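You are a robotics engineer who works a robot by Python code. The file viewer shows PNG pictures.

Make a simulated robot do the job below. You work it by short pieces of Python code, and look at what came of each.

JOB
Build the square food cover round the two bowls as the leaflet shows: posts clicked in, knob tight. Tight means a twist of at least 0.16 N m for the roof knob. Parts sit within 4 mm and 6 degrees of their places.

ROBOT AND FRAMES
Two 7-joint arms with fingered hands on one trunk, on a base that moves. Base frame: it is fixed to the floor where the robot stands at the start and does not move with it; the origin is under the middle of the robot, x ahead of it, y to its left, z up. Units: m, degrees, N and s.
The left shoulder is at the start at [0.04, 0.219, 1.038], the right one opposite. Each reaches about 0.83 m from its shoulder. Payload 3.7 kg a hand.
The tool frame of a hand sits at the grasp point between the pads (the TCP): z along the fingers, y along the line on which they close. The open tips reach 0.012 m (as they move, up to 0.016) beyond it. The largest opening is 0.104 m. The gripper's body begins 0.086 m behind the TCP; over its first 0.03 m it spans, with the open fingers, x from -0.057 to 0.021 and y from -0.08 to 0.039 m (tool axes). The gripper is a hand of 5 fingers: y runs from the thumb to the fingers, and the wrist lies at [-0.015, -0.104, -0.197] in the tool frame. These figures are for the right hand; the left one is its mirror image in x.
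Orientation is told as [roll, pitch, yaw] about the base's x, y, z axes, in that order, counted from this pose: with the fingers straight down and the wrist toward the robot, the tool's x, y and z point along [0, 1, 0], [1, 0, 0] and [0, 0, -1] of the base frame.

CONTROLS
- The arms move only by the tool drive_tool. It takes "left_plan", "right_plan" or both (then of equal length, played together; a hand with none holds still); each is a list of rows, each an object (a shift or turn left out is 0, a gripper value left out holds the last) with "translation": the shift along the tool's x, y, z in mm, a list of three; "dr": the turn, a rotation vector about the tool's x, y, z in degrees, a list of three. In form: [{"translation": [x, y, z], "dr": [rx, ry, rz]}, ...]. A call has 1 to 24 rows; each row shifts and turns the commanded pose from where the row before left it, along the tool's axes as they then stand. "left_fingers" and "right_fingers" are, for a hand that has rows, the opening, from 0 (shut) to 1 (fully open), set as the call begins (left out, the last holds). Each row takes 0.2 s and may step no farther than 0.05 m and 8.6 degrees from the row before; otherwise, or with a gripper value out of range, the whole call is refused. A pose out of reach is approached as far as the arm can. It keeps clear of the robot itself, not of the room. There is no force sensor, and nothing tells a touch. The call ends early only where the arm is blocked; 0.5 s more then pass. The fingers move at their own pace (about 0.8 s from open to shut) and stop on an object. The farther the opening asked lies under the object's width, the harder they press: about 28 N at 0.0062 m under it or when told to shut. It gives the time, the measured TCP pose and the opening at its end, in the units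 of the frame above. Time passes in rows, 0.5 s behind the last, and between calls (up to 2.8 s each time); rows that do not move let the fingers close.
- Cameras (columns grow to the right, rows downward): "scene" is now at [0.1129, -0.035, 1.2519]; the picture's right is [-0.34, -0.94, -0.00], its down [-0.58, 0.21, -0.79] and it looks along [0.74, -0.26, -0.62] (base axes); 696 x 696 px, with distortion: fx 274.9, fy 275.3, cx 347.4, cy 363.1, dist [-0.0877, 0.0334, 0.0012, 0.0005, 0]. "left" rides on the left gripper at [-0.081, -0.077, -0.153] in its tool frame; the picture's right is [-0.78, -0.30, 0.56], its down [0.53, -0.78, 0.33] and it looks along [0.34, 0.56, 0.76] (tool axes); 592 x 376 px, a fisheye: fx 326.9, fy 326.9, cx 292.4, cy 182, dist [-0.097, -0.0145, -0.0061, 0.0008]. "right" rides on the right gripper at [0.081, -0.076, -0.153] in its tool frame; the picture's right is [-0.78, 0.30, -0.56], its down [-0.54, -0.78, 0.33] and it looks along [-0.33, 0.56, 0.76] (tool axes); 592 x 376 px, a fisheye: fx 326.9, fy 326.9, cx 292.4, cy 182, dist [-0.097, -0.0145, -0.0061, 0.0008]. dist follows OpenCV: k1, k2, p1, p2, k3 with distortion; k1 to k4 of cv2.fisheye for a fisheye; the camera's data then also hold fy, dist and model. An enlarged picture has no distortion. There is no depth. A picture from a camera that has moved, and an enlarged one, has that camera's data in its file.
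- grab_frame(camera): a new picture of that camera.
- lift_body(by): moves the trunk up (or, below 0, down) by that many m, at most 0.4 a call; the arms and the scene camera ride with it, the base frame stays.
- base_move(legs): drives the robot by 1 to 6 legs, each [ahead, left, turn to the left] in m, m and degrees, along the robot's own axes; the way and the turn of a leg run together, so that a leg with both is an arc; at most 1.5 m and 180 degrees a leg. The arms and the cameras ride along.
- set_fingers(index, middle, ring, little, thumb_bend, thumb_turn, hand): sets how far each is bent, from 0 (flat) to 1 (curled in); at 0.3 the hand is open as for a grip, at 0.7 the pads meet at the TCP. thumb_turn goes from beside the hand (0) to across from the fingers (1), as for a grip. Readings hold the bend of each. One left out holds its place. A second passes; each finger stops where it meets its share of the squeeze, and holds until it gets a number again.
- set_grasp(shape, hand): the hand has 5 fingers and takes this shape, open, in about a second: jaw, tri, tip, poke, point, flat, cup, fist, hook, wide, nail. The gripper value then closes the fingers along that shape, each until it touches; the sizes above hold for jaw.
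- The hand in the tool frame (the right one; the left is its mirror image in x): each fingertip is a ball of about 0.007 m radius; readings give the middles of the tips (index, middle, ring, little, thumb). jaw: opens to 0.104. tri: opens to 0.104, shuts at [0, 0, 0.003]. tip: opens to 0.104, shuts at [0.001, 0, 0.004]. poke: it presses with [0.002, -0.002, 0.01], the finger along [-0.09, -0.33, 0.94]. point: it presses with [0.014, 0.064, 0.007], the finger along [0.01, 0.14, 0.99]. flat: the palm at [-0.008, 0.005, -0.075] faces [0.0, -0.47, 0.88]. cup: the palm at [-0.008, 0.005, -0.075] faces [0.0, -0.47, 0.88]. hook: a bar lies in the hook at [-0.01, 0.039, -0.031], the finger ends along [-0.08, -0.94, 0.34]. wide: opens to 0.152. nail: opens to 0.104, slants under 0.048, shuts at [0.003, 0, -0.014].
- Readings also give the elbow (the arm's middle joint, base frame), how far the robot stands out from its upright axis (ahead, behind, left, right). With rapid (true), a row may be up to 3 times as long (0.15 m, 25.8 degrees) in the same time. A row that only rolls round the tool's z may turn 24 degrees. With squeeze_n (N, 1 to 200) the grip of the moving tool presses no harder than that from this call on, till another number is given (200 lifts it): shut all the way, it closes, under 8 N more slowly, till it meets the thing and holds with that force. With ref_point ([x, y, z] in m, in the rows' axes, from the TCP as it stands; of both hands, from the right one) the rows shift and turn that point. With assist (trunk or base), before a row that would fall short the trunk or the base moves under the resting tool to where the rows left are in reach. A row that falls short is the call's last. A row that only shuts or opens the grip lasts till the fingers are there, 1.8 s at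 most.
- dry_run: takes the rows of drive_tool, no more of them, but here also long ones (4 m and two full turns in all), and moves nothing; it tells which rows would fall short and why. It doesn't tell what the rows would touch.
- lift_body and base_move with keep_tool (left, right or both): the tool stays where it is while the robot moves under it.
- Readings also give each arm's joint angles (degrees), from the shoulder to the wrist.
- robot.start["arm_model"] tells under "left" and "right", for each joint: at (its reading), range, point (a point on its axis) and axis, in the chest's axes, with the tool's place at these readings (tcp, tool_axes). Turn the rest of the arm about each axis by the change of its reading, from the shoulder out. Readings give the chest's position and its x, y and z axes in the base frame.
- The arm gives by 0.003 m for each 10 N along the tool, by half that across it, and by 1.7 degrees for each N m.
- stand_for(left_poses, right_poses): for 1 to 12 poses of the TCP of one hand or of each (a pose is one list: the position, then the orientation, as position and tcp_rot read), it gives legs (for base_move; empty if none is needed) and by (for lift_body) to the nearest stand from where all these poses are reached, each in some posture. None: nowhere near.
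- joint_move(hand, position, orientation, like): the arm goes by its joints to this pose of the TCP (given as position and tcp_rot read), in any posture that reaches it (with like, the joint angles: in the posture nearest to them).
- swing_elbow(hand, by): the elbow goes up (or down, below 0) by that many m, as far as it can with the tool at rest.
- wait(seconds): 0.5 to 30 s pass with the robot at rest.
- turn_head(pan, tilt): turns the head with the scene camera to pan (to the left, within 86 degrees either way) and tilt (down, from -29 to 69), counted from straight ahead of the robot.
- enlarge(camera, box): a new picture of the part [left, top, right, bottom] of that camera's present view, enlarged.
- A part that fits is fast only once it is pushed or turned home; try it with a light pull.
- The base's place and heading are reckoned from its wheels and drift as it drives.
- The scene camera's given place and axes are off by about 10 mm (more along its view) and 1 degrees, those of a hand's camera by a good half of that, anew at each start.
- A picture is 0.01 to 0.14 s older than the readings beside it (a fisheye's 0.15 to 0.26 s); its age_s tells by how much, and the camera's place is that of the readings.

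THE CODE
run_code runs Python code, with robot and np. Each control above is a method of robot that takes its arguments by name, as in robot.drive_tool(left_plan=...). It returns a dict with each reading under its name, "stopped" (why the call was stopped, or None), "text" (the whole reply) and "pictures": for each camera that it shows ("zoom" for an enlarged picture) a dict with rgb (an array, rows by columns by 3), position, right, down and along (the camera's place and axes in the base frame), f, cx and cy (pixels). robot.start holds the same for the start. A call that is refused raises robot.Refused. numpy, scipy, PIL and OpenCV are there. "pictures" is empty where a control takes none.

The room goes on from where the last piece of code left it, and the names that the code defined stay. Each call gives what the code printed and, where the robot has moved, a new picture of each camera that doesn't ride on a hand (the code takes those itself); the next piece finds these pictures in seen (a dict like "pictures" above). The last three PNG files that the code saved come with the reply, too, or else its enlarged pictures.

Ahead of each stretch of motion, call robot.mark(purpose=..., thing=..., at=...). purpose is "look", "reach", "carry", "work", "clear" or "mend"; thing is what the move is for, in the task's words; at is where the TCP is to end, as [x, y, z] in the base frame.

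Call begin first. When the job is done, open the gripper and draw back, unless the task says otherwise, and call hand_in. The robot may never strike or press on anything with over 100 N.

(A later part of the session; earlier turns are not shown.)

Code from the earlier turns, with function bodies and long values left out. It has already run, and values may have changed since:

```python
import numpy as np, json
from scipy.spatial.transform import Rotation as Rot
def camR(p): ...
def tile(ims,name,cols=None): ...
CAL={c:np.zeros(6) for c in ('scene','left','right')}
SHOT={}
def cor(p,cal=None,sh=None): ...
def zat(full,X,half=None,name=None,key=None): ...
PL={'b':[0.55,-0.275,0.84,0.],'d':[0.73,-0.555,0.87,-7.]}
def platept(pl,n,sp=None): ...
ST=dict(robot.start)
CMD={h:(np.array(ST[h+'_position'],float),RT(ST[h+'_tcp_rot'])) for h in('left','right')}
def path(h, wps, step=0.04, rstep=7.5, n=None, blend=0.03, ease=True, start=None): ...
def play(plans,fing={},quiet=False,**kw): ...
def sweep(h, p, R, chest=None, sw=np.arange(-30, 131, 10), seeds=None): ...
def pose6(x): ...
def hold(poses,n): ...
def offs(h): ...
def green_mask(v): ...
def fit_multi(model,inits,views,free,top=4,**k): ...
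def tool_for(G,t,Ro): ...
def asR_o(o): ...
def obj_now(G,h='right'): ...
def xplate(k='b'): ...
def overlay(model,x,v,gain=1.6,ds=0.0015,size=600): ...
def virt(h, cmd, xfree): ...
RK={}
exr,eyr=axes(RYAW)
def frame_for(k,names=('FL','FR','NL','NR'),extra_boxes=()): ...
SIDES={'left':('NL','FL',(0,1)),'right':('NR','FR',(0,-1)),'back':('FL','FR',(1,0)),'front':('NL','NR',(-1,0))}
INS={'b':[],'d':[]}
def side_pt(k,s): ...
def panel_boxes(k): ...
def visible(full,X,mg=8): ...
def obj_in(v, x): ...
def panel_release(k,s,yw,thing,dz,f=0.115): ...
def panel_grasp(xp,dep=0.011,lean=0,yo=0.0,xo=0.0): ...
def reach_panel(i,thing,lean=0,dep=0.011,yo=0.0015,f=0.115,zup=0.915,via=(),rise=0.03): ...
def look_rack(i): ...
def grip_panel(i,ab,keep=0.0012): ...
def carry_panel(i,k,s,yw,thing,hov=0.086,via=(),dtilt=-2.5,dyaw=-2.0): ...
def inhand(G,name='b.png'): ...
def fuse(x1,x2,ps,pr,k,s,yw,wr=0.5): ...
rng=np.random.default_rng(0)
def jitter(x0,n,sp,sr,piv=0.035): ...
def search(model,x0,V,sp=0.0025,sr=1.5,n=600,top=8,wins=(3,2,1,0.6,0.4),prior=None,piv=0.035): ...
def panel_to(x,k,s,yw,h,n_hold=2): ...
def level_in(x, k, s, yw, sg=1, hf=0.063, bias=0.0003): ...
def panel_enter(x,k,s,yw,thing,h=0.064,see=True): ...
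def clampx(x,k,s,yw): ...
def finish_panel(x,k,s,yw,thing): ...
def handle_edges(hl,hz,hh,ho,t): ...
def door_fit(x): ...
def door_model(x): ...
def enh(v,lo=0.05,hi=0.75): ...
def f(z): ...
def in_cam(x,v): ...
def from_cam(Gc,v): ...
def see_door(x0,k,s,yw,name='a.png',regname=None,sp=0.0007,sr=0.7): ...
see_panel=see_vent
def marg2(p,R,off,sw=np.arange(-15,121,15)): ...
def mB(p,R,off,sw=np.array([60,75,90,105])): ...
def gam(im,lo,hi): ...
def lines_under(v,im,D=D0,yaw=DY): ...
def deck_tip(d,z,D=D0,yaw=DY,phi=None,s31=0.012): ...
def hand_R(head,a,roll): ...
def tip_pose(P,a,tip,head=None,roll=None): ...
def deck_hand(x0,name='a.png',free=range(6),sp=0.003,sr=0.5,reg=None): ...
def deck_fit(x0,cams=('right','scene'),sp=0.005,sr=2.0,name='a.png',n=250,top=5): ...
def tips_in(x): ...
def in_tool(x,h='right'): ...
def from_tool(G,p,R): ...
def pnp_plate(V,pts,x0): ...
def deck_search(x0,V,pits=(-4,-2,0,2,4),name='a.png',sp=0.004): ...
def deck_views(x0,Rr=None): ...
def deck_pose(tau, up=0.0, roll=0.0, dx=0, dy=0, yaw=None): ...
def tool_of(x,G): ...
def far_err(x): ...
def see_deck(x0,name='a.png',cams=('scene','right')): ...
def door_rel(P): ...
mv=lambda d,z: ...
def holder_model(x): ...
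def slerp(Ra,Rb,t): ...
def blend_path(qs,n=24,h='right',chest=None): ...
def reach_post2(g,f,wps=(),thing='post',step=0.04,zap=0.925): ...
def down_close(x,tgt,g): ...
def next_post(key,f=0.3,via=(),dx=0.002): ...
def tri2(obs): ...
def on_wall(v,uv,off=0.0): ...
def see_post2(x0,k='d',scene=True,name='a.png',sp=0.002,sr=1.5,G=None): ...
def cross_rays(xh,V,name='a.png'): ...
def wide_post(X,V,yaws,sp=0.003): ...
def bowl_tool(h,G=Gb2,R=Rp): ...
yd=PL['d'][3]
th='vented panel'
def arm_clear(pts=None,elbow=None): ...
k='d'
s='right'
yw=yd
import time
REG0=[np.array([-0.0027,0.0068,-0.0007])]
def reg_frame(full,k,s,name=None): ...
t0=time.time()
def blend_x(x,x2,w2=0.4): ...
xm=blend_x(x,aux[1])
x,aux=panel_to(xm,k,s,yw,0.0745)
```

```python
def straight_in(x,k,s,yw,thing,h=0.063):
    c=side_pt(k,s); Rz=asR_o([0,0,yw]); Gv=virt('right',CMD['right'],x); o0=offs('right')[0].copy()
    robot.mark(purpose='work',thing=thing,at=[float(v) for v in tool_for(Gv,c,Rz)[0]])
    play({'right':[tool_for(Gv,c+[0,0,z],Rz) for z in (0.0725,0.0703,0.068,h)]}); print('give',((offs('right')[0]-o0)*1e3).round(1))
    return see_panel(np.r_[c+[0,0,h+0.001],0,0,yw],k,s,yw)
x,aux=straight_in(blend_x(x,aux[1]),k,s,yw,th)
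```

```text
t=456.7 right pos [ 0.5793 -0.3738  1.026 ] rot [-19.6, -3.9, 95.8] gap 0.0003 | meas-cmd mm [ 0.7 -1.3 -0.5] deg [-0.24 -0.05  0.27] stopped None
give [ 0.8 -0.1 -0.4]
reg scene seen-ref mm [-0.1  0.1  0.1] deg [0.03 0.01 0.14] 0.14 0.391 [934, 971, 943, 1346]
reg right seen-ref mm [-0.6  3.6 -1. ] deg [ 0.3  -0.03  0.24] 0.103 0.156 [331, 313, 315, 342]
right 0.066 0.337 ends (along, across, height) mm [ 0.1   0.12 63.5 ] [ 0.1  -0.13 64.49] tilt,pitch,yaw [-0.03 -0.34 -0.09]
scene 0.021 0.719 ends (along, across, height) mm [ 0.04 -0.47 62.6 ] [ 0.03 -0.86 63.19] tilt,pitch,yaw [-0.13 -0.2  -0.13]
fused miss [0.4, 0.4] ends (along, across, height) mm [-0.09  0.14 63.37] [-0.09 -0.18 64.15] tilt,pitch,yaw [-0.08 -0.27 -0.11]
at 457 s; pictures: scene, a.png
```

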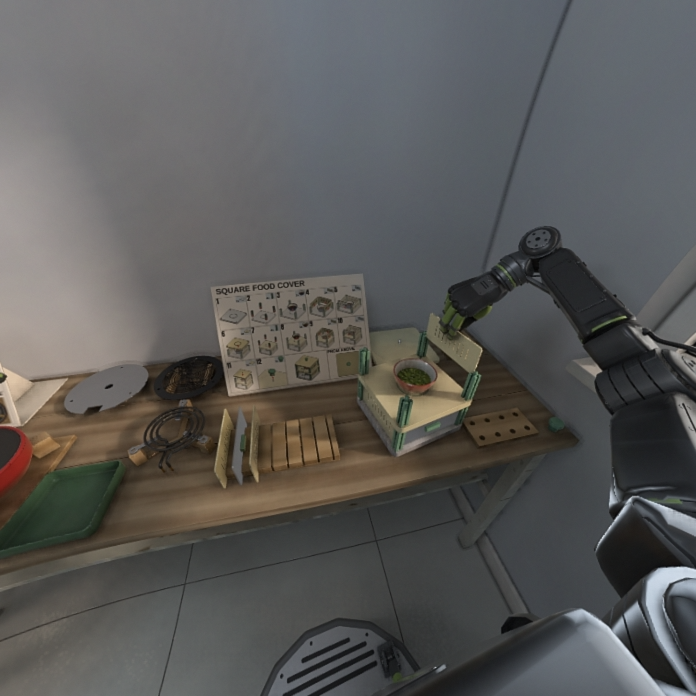

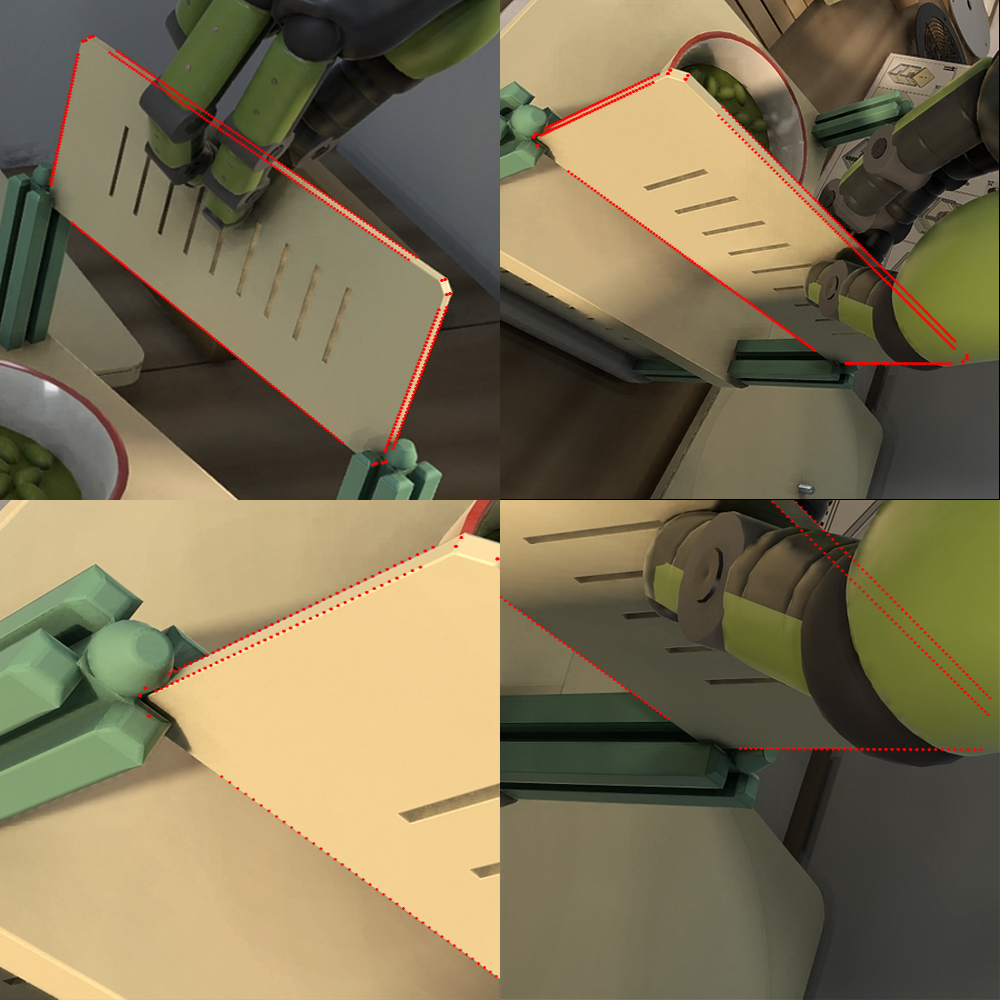

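```python
y=finish_panel(x,k,s,yw,th); print(INS)
```

```text
t=458.7 right pos [ 0.5799 -0.3733  0.9632] rot [-19.0, -4.1, 95.8] gap 0.0003 | meas-cmd mm [ 1.1 -0.8  1. ] deg [-0.13  0.37  0.24] stopped None
give [0.3 0.5 1.5]
reg scene seen-ref mm [-0.2  0.3  0.4] deg [0.01 0.01 0.18] 0.15 0.38 [817, 839, 943, 1226]
0.106 0.442 ends (along, across, height) mm [0.14 0.33 0.18] [ 0.14 -0.23  0.01] tilt,pitch,yaw [ 0.04  0.06 -0.2 ]
t=460.2 right pos [ 0.5797 -0.3735  0.9632] rot [-19.0, -4.1, 95.8] gap 0.0118 | meas-cmd mm [ 0.9 -1.   1. ] deg [-0.13  0.37  0.24] stopped None
[0.0092, 0.0128, 0.0038] [-0.0099, 0.0122, 0.0045] [-0.0001, -0.0139, 0.0032]
reg scene seen-ref mm [-0.2  0.3  0.4] deg [ 0.02 -0.    0.18] 0.149 0.392 [802, 829, 939, 1222]
0.113 0.424 ends (along, across, height) mm [0.18 0.28 0.14] [ 0.18 -0.07  0.15] tilt,pitch,yaw [-0.04 -0.   -0.12]
{'b': ['left', 'right', 'back', 'front'], 'd': ['right']}
at 460 s; pictures: scene, b.png, a.png
```

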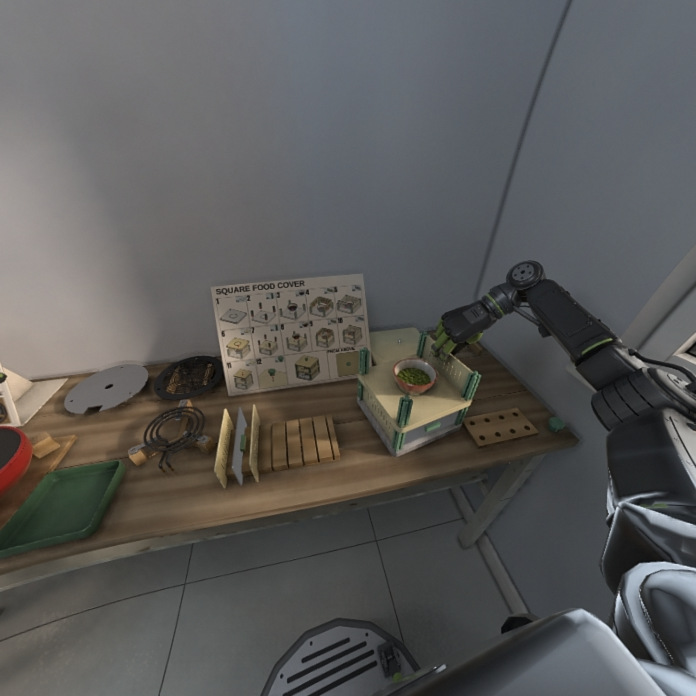

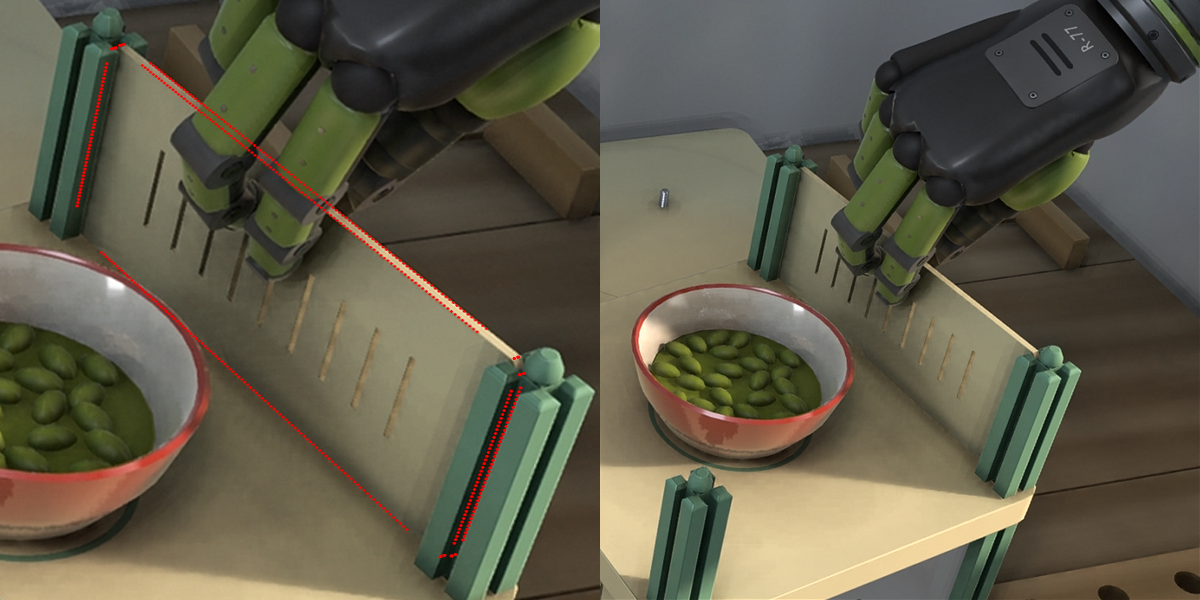

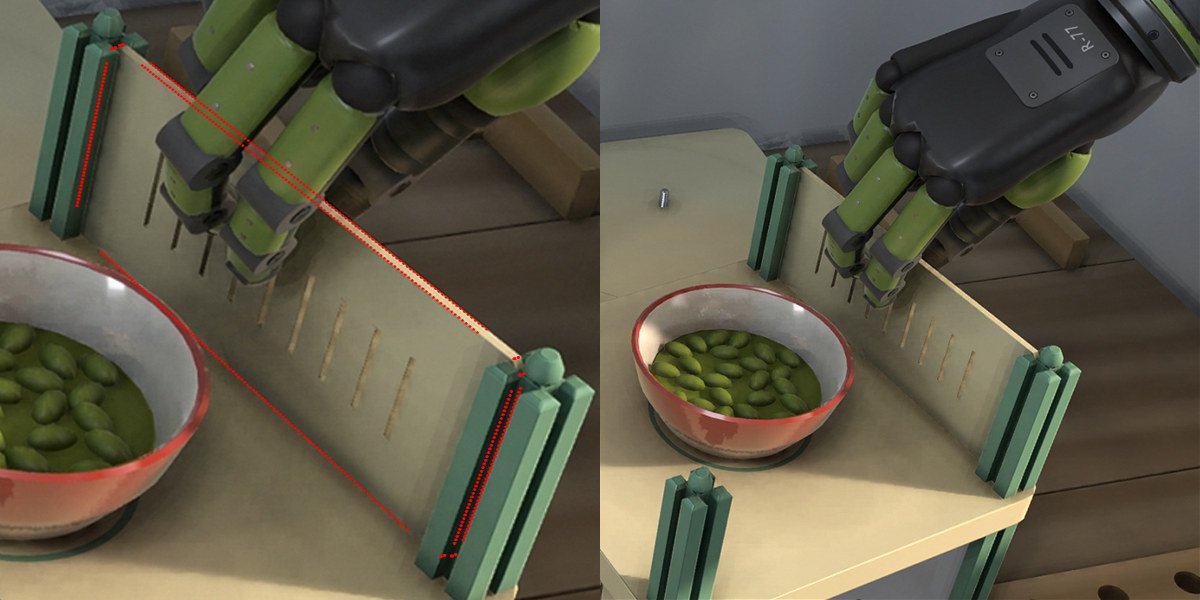

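```python
for i_,lean in ((3,20),(2,0),(2,10),(0,0),(0,10),(1,0),(1,10)):
    w=panel_grasp(RK[i_],0.011,lean,0.0015); d,out=sweep('right',w[0],w[1],None,np.array([60,70,80,90]))
    wr=w[0]+w[1]@[-0.015,-0.104,-0.197]
    print(i_,lean,[(int(s_),e.round(2).tolist(),arm_clear(wr,e)['NL']) for s_,q,m,j,e in out['B']])
```

```text
3 20 [(60, [0.35, -0.29, 0.99], 0.072), (70, [0.36, -0.3, 1.02], 0.077), (80, [0.37, -0.31, 1.05], 0.089), (90, [0.38, -0.31, 1.09], 0.104)]
2 0 [(60, [0.38, -0.23, 1.01], 0.07), (70, [0.39, -0.24, 1.04], 0.079), (80, [0.4, -0.25, 1.07], 0.094), (90, [0.4, -0.25, 1.09], 0.112)]
2 10 [(60, [0.37, -0.25, 1.0], 0.071), (70, [0.38, -0.26, 1.03], 0.078), (80, [0.39, -0.27, 1.06], 0.093), (90, [0.4, -0.27, 1.09], 0.111)]
0 0 [(60, [0.39, -0.17, 1.03], 0.1), (70, [0.4, -0.18, 1.05], 0.104), (80, [0.4, -0.18, 1.07], 0.115), (90, [0.41, -0.19, 1.09], 0.131)]
0 10 [(60, [0.39, -0.19, 1.01], 0.092), (70, [0.4, -0.2, 1.04], 0.095), (80, [0.4, -0.2, 1.07], 0.108), (90, [0.41, -0.2, 1.09], 0.127)]
1 0 [(60, [0.39, -0.2, 1.02], 0.083), (70, [0.4, -0.21, 1.04], 0.089), (80, [0.4, -0.22, 1.07], 0.103), (90, [0.41, -0.22, 1.09], 0.12)]
1 10 [(60, [0.38, -0.22, 1.01], 0.08), (70, [0.39, -0.23, 1.03], 0.085), (80, [0.4, -0.24, 1.06], 0.099), (90, [0.4, -0.24, 1.09], 0.119)]
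at 460 s; pictures: none, as the robot has not moved
```

```python
def reach_panel2(i,thing,lean=0,dep=0.011,yo=0.0015,f=0.115,via=(),roll=0):
    w=panel_grasp(RK[i],dep,lean,yo); w=(w[0]+[-0.003,0.0025,0.0],w[1]); c0,S0_=CMD['right']
    if roll: Rr_=Rot.from_rotvec(exr*np.radians(roll)).as_matrix(); w=(w[0],Rr_@w[1])
    robot.mark(purpose='reach',thing=thing,at=[float(v) for v in w[0]])
    wps=[(np.r_[c0[:2],1.02],S0_)]+list(via)+[(np.r_[w[0][:2]+[0,-0.07],1.0],w[1]),(np.r_[w[0][:2],0.93],w[1]),(w[0]+[0,0,0.026],w[1])]
    ps=path('right',wps,step=0.04,rstep=8,blend=0.03); play({'right':hold(ps,3)},{'right':f},squeeze_n=10); print(ST['right_elbow'],arm_clear())
    return look_rack(i)
i=2; ab=reach_panel2(i,th,via=[(np.array([0.575,-0.17,1.025]),panel_grasp(RK[i],0.011,8)[1])])
```

```text
t=465.0 right pos [0.5736 0.0862 0.8899] rot [0.0, 0.0, 83.9] gap 0.0118 | meas-cmd mm [ 1.8 -2.5 -1.2] deg [0. 0. 0.] stopped None
[0.3939, -0.2461, 1.0535] {'NL': 0.092, 'NR': 0.185, 'FL': 0.19, 'FR': 0.298}
hand-scene [-5.8  3.1 -1. ] -6.17 0.058 0.395
panel to the finger side by: hand cam 0.9 readings 3.3 tips [0.0092, 0.0128, 0.0038] [-0.0099, 0.0122, 0.0045] [-0.0001, -0.0139, 0.0032]
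at 465 s; pictures: scene, a.png
```

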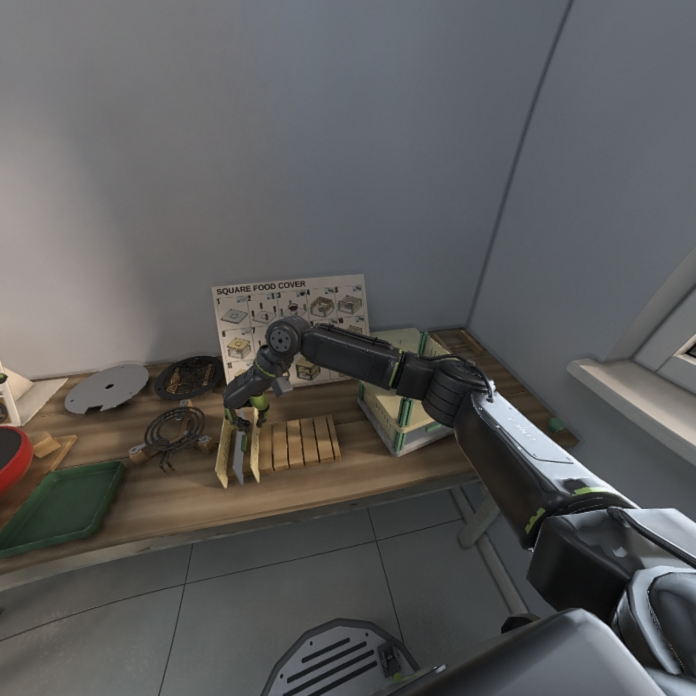

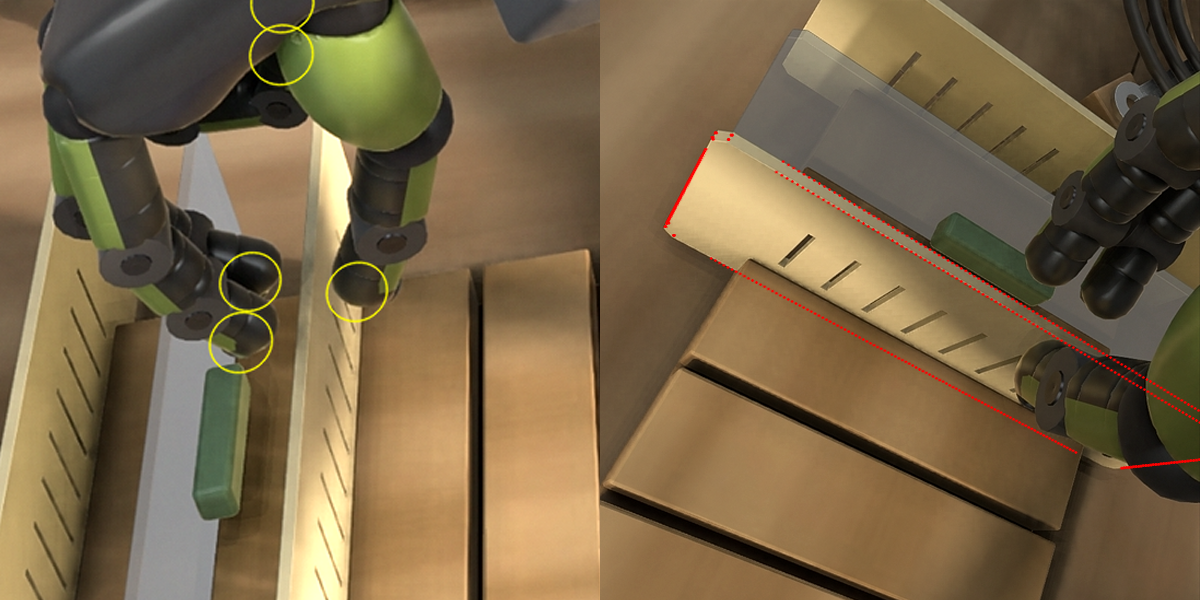

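```python
ok=grip_panel(i,(3.7,3.7)); print(ok,ST['right_elbow'],arm_clear())
s='back'; yw=yd-90
if ok:
    REG0[0]=np.array([0.0,0.002,-0.001])
    G=carry_panel(i,k,s,yw,th,dtilt=-3.5,dyaw=-0.5)
    if G is not None: x,aux=see_panel(obj_now(G),k,s,yw,regname='b.png')
```

```text
give [-1.3 -0.2  2.2]
t=467.1 right pos [0.5724 0.0898 0.8624] rot [0.1, 0.0, 84.0] gap 0.0019 | meas-cmd mm [ 0.2 -2.6 -2.7] deg [0.01 0.1  0.1 ] stopped None
[0.0084, 0.0044, 0.0048] [-0.0093, 0.0052, 0.0026] [0.0002, -0.0094, 0.0026]
True [0.3885, -0.2411, 1.0405] {'NL': 0.081, 'NR': 0.187, 'FL': 0.183, 'FR': 0.3}
every row is in reach
right fingertips at the last pose, as now bent (base frame): [[0.658, -0.27, 0.96], [0.66, -0.288, 0.961], [0.647, -0.306, 1.02], [0.646, -0.317, 1.027], [0.645, -0.281, 0.961]]
t=472.4 right pos [ 0.6537 -0.2818  1.0503] rot [-0.3, -3.4, 6.9] gap 0.0009 | meas-cmd mm [ 0.7 -4.2  0.2] deg [-0.37  0.06  0.28] stopped None
[86.6, 54.7, -65.8, 85.2, 70.9, -73.5, 21.7] [0.288, -0.4252, 1.1343]
reg scene seen-ref mm [-0.2  0.2  0.3] deg [0.08 0.05 0.16] 0.179 0.39 [965, 850, 1246, 803]
reg right seen-ref mm [ 0.9  2.7 -0.5] deg [ 0.23 -0.19  0.14] 0.155 0.159 [366, 251]
right 0.118 0.426 ends (along, across, height) mm [-1.03 -0.68 86.07] [-1.03 -1.44 86.37] tilt,pitch,yaw [-0.71 -0.1  -0.26]
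scene 0.13 0.623 ends (along, across, height) mm [ 0.83  2.15 84.3 ] [ 0.81  0.26 85.3 ] tilt,pitch,yaw [-0.75 -0.35 -0.65]
fused miss [0.0, 0.0] ends (along, across, height) mm [-1.09 -0.59 86.23] [-1.1  -1.91 86.87] tilt,pitch,yaw [-0.73 -0.22 -0.46]
at 472 s; pictures: scene, b.png, a.png
```

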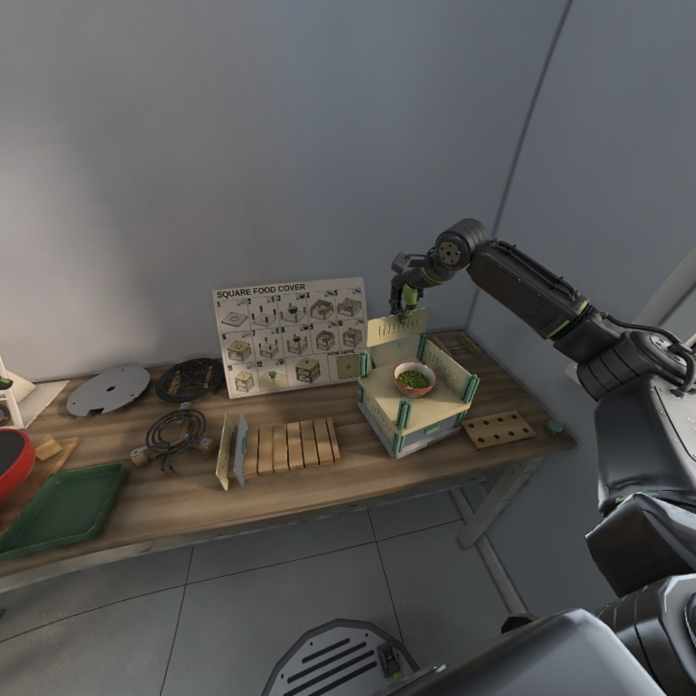

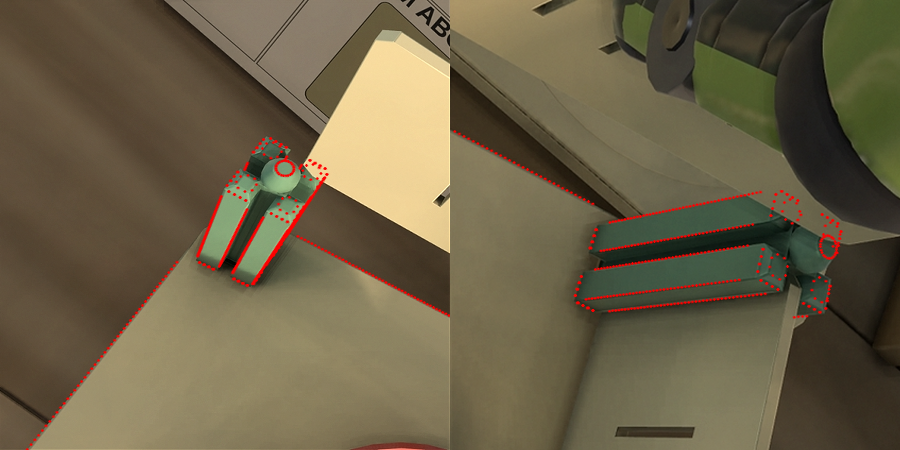

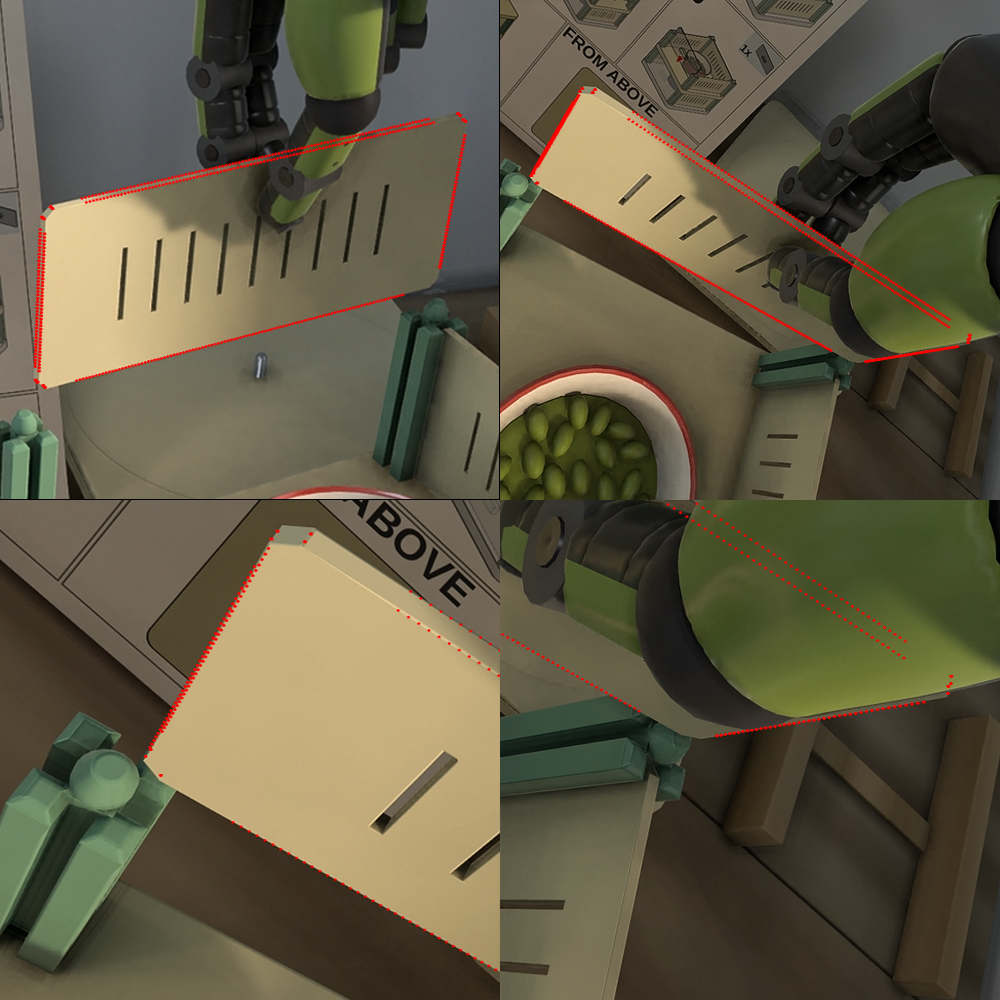

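```python
x,aux=panel_to(x,k,s,yw,0.075)
```

```text
t=473.6 right pos [ 0.6548 -0.28    1.0368] rot [0.6, -4.3, 7.3] gap 0.0017 | meas-cmd mm [ 1.2 -1.1 -1.7] deg [ 0.33 -0.03  0.28] stopped None
reg scene seen-ref mm [-0.3  0.1  0.3] deg [0.07 0.05 0.16] 0.174 0.388 [951, 895, 1245, 796]
reg right seen-ref mm [0.3 1.8 0.5] deg [ 0.02 -0.24  0.2 ] 0.111 0.161 [342, 243]
right 0.064 0.416 ends (along, across, height) mm [-1.15  2.56 73.83] [-1.17  0.32 75.06] tilt,pitch,yaw [ 0.3  -0.43 -0.78]
scene 0.147 0.583 ends (along, across, height) mm [ 0.67  4.79 72.29] [ 0.62  1.24 74.32] tilt,pitch,yaw [ 0.4  -0.71 -1.23]
fused miss [0.2, 0.2] ends (along, across, height) mm [-1.05  2.69 73.87] [-1.08 -0.2  75.5 ] tilt,pitch,yaw [ 0.35 -0.57 -1.  ]
at 474 s; pictures: scene, a.png
```

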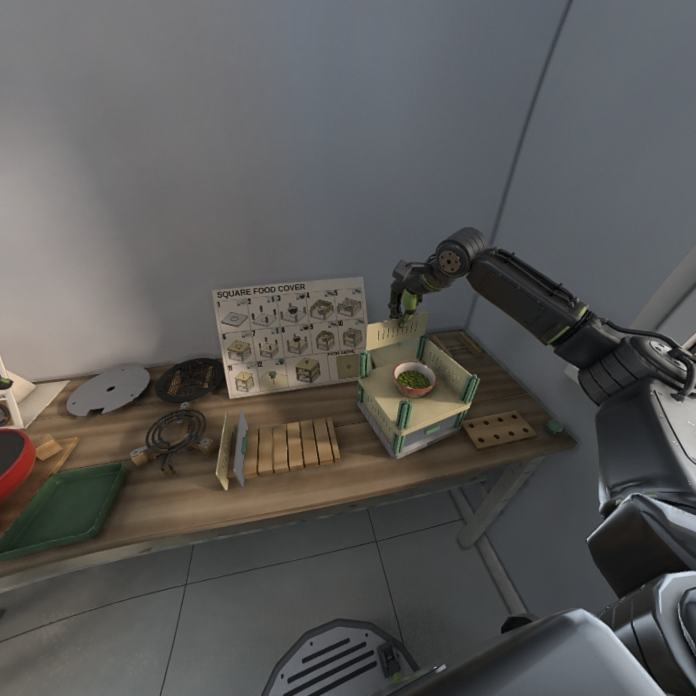

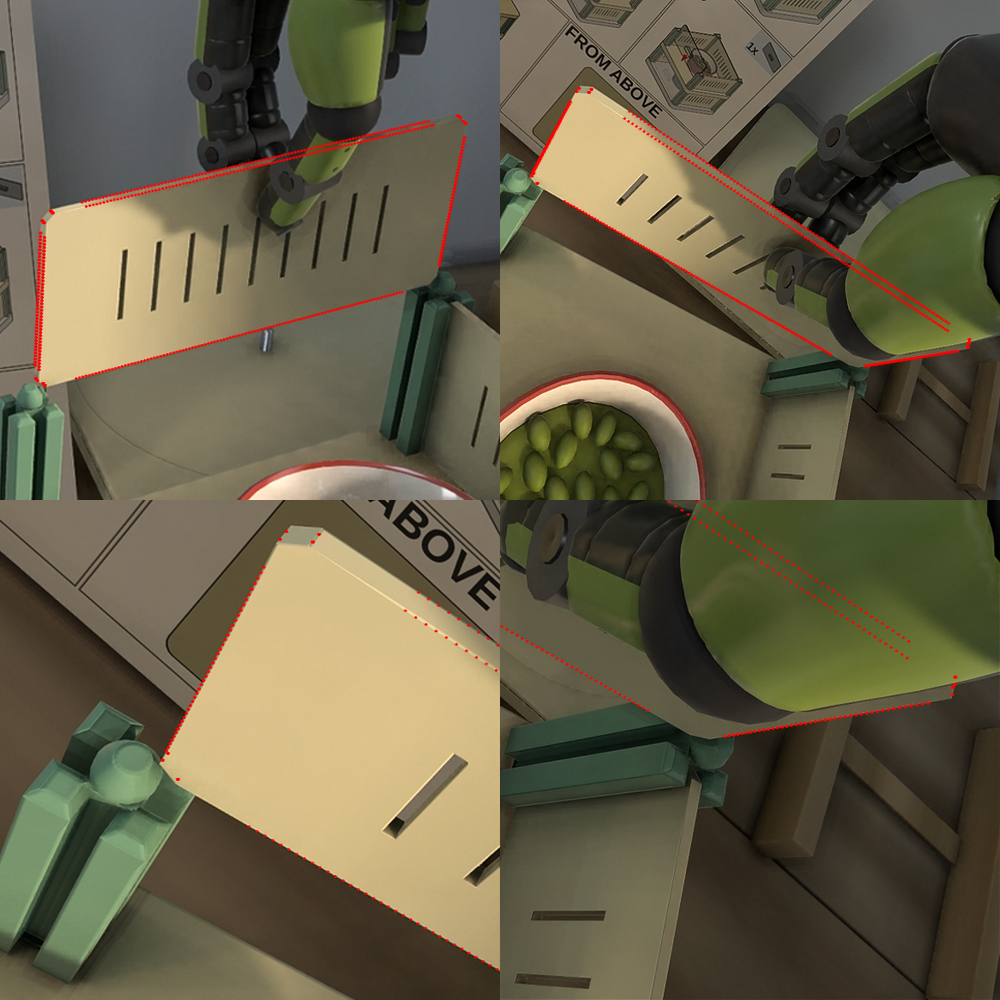

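```python
xm=x.copy(); xm[3:6]=0.5*(x[3:6]+aux[0][3:6]); x,aux=panel_to(xm,k,s,yw,0.0745); print(ST['right_fingertips'][:2],ST['right_fingertips'][4])
```

```text
t=474.5 right pos [ 0.6538 -0.2827  1.0381] rot [1.1, -4.0, 8.1] gap 0.0017 | meas-cmd mm [ 0.9 -2.1 -0.3] deg [ 0.32 -0.03  0.23] stopped None
reg scene seen-ref mm [-0.2  0.3  0.3] deg [0.08 0.04 0.16] 0.178 0.384 [959, 846, 1252, 795]
reg right seen-ref mm [ 0.5  2.8 -0.1] deg [ 0.16 -0.16  0.23] 0.089 0.152 [344, 242]
right 0.058 0.418 ends (along, across, height) mm [ 0.57  0.04 75.43] [ 0.57 -0.08 75.41] tilt,pitch,yaw [ 0.14  0.01 -0.04]
scene 0.13 0.608 ends (along, across, height) mm [ 1.64  2.1  74.07] [ 1.64  1.08 74.45] tilt,pitch,yaw [ 0.28 -0.13 -0.35]
fused miss [0.1, 0.1] ends (along, across, height) mm [ 0.57  0.33 75.31] [ 0.57 -0.24 75.49] tilt,pitch,yaw [ 0.21 -0.06 -0.2 ]
[[0.0087, 0.0055, 0.0039], [-0.0087, 0.005, 0.0025]] [0.0, -0.0077, 0.0014]
at 475 s; pictures: scene, a.png
```

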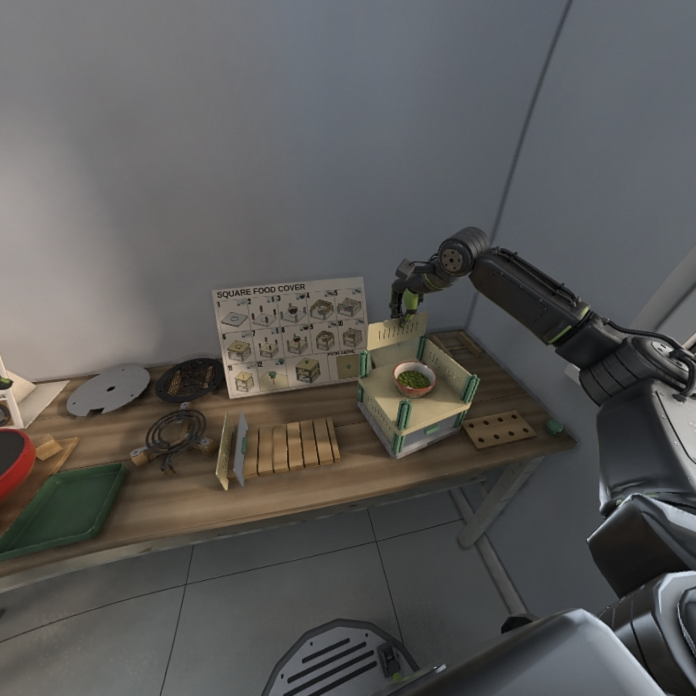

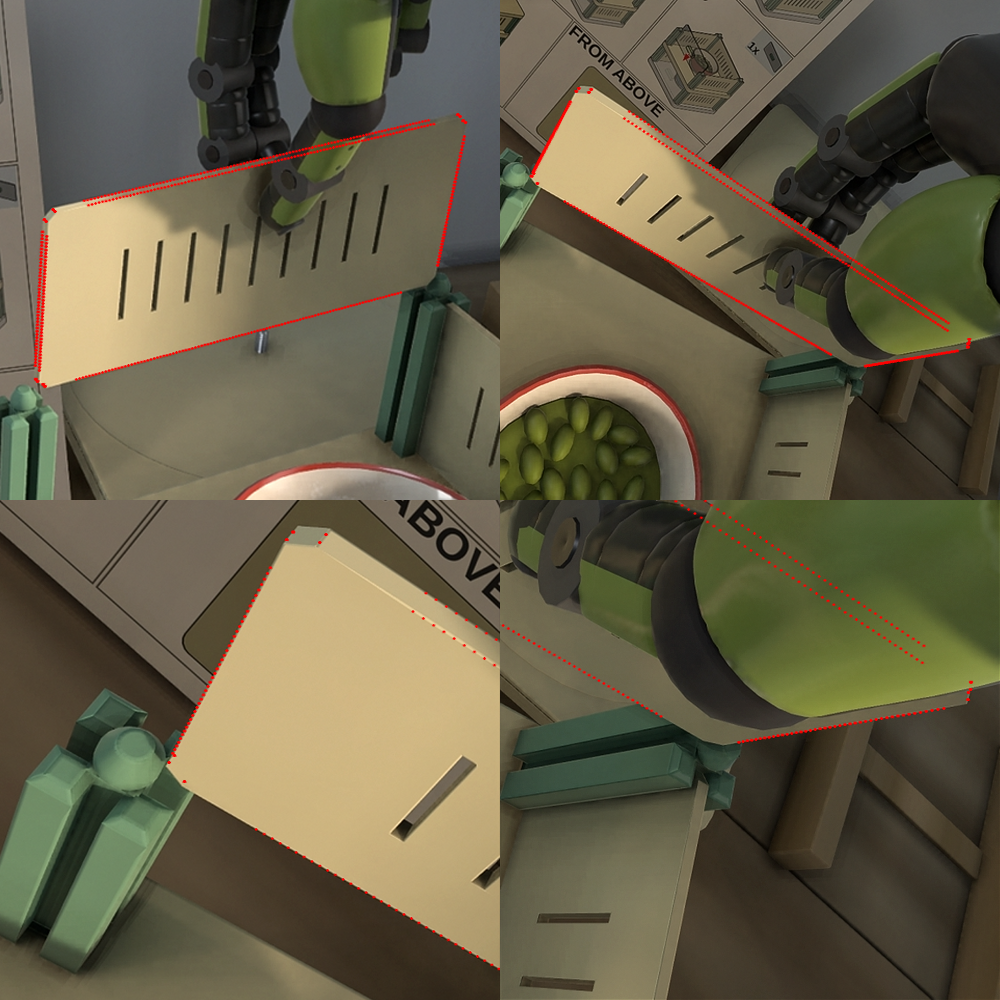

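```python
xm=x.copy(); xm[3:6]=0.5*(x[3:6]+aux[0][3:6]); x,aux=straight_in(xm,k,s,yw,th)
```

```text
t=475.8 right pos [ 0.6555 -0.2826  1.0268] rot [1.1, -4.0, 8.1] gap 0.0017 | meas-cmd mm [ 2.6 -2.5  0.8] deg [ 0.31 -0.21  0.11] stopped None
give [ 1.6 -0.5  1.1]
reg scene seen-ref mm [-0.3  0.3  0.4] deg [0.05 0.06 0.19] 0.179 0.375 [944, 826, 1248, 782]
reg right seen-ref mm [-1.1  1.3 -1.5] deg [ 0.   -0.17  0.18] 0.101 0.127 [251, 240]
right 0.056 0.395 ends (along, across, height) mm [-0.84  0.42 64.52] [-0.84  0.59 64.25] tilt,pitch,yaw [0.15 0.09 0.06]
scene 0.104 0.567 ends (along, across, height) mm [ 1.32  2.79 61.64] [ 1.32  2.07 62.12] tilt,pitch,yaw [ 0.31 -0.16 -0.25]
fused miss [0.3, 0.3] ends (along, across, height) mm [-0.26  1.06 63.38] [-0.26  0.79 63.49] tilt,pitch,yaw [ 0.23 -0.04 -0.09]
at 476 s; pictures: scene, a.png
```

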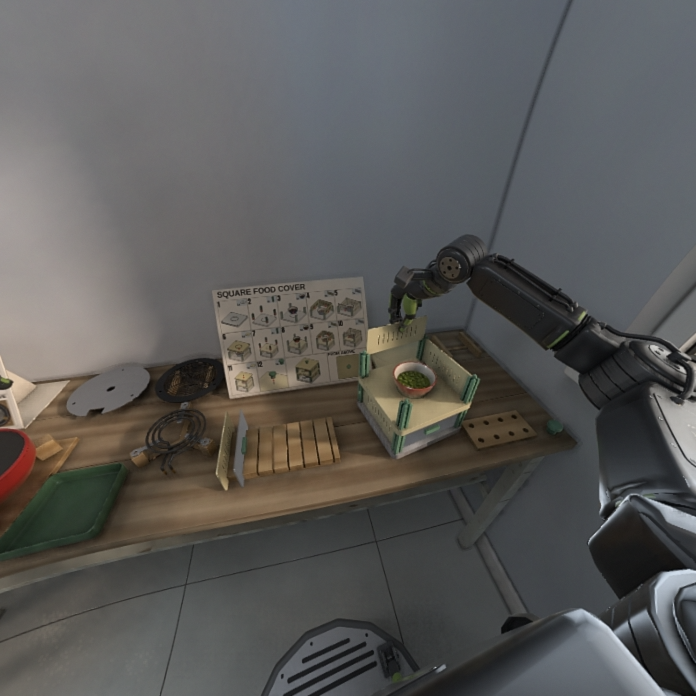

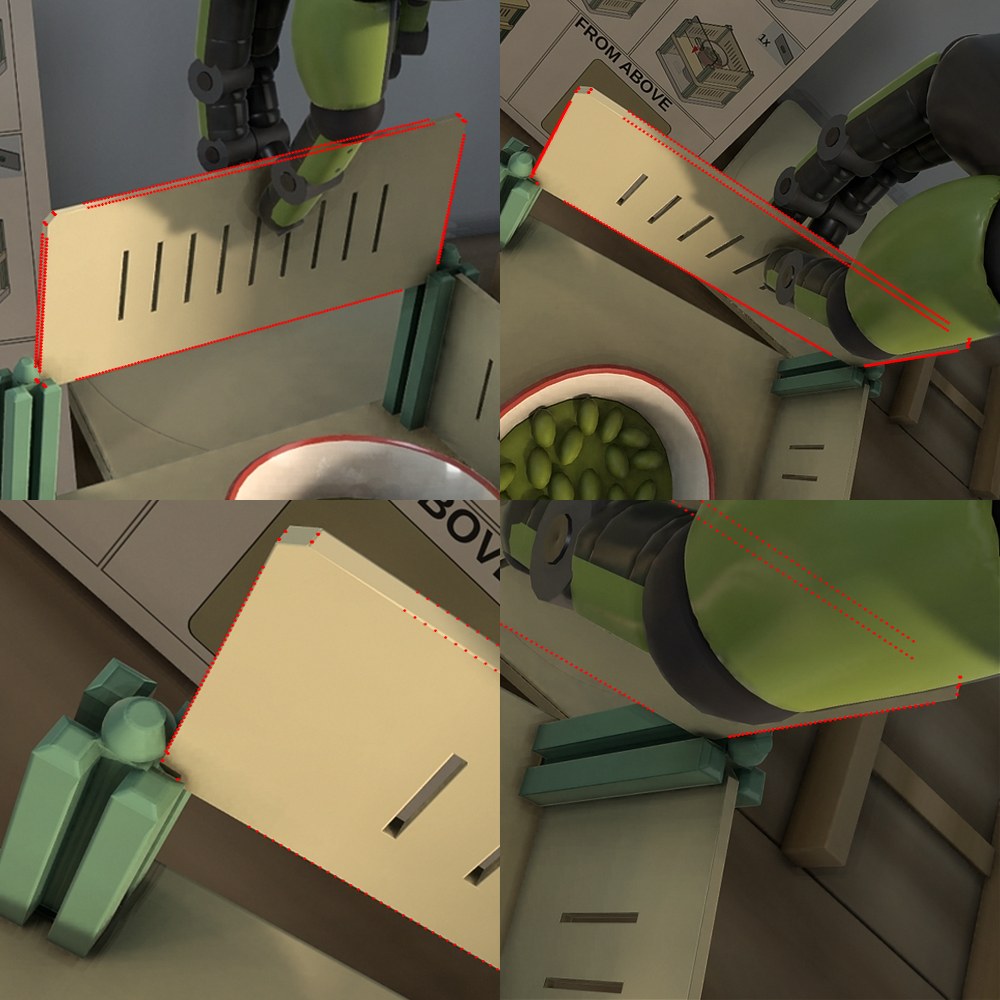

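```python
y=finish_panel(x,k,s,yw,th); print(INS)
```

```text
t=477.8 right pos [ 0.6546 -0.2824  0.9615] rot [1.0, -3.8, 8.2] gap 0.0016 | meas-cmd mm [ 2.1 -2.  -0.6] deg [ 0.18 -0.19  0.13] stopped None
give [-0.5  0.5 -1.4]
reg scene seen-ref mm [-0.3  0.3  0.4] deg [-0.04  0.05  0.17] 0.19 0.354 [866, 779, 1168, 748]
0.157 0.638 ends (along, across, height) mm [-0.4   0.59 -0.73] [-0.4  -0.07 -0.83] tilt,pitch,yaw [ 0.03  0.03 -0.23]
t=479.3 right pos [ 0.6534 -0.2823  0.9606] rot [1.0, -3.8, 8.2] gap 0.0122 | meas-cmd mm [ 0.9 -1.9 -1.5] deg [ 0.18 -0.19  0.13] stopped None
[0.0093, 0.0129, 0.004] [-0.0087, 0.0126, 0.0037] [0.0, -0.0126, 0.0033]
reg scene seen-ref mm [-0.3  0.3  0.4] deg [-0.01  0.02  0.17] 0.199 0.361 [801, 713, 1117, 705]
0.19 0.663 ends (along, across, height) mm [-0.38  0.66 -0.94] [-0.38 -0.18 -0.89] tilt,pitch,yaw [ 0.12 -0.02 -0.29]
{'b': ['left', 'right', 'back', 'front'], 'd': ['right', 'back']}
at 479 s; pictures: scene, b.png, a.png
```

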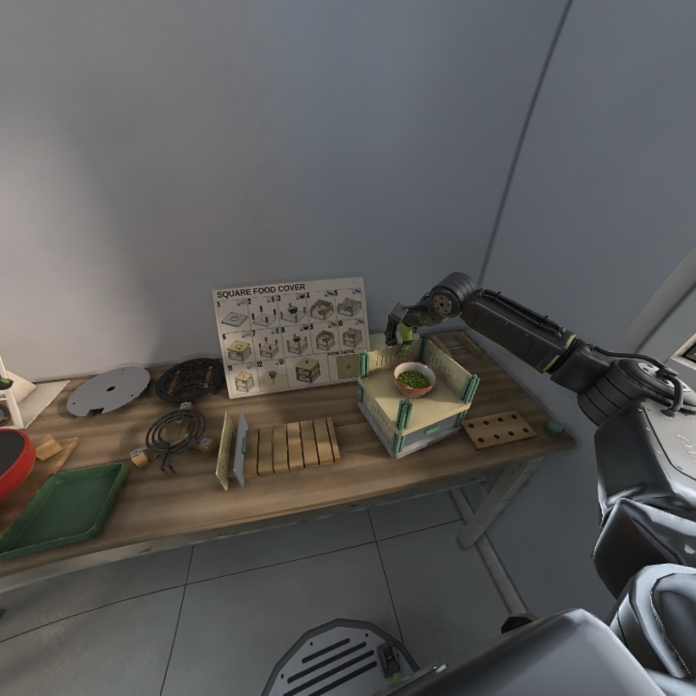

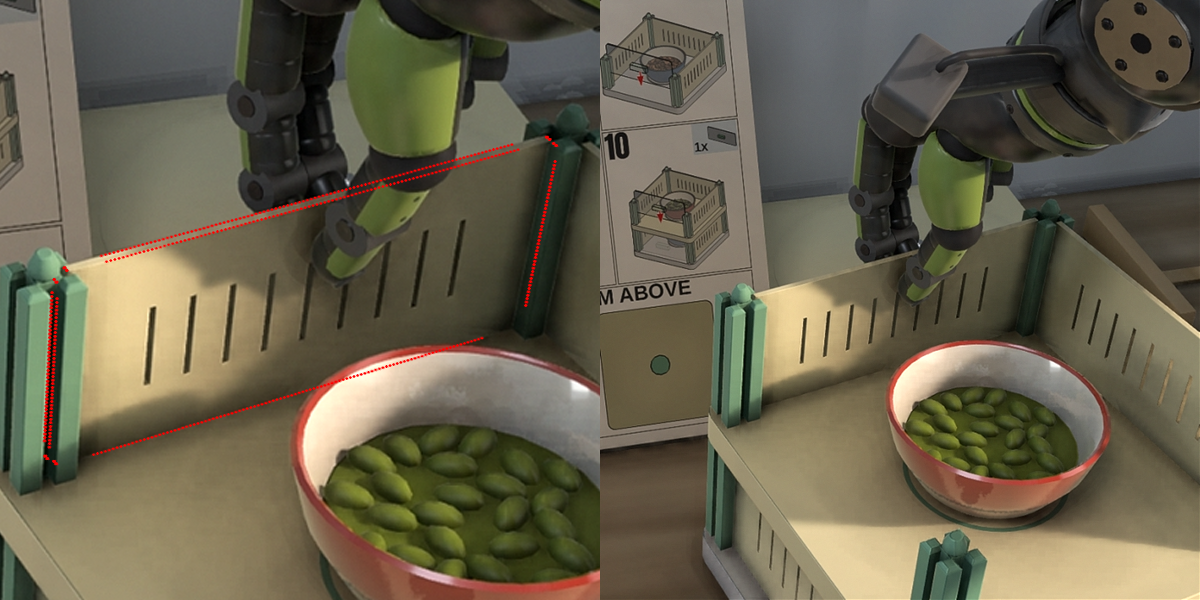

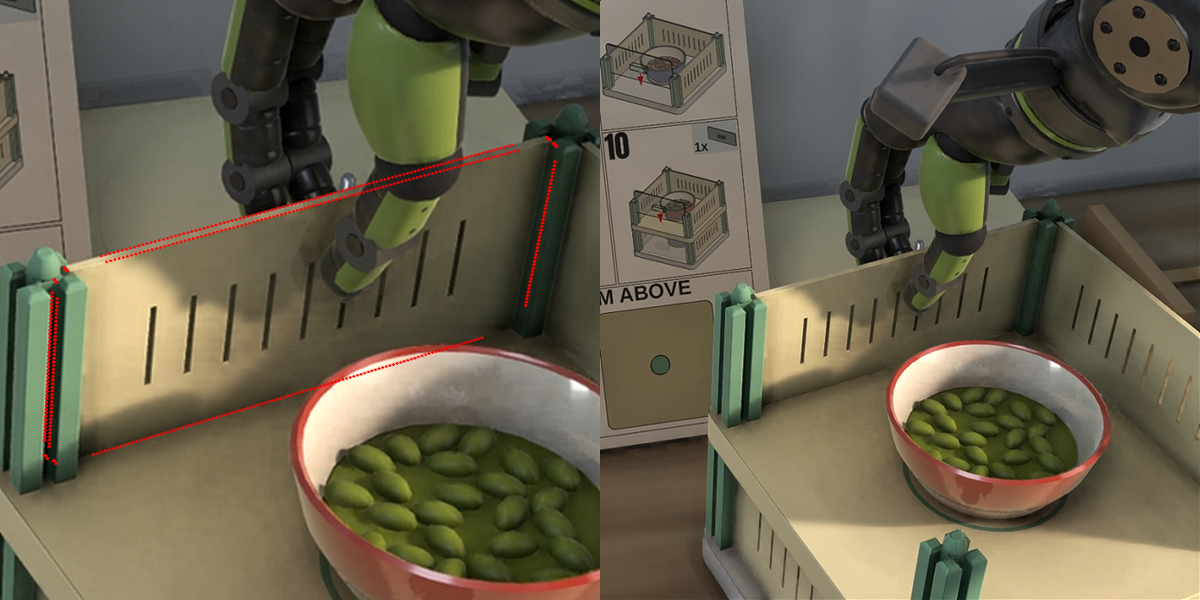

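```python
i=0; c0,S0_=CMD['right']; Rg=panel_grasp(RK[i],0.011,0)[1]
ab=reach_panel2(i,th,yo=0.0005,via=[(np.array([0.60,-0.10,1.03]),slerp(S0_,Rg,0.6))])
```

```text
t=484.0 right pos [0.5793 0.1542 0.8893] rot [0.0, -0.2, 84.1] gap 0.0123 | meas-cmd mm [ 0.4 -1.4 -1.8] deg [ 0.2  -0.02  0.2 ] stopped None
[0.3969, -0.1814, 1.0575] {'NL': 0.112, 'NR': 0.238, 'FL': 0.221, 'FR': 0.334}
hand-scene [-6.3  4.3 -1. ] -6.0 0.151 0.472
panel to the finger side by: hand cam 0.1 readings 0.6 tips [0.0093, 0.0129, 0.004] [-0.0087, 0.0126, 0.0037] [0.0, -0.0126, 0.0033]
at 484 s; pictures: scene, a.png
```

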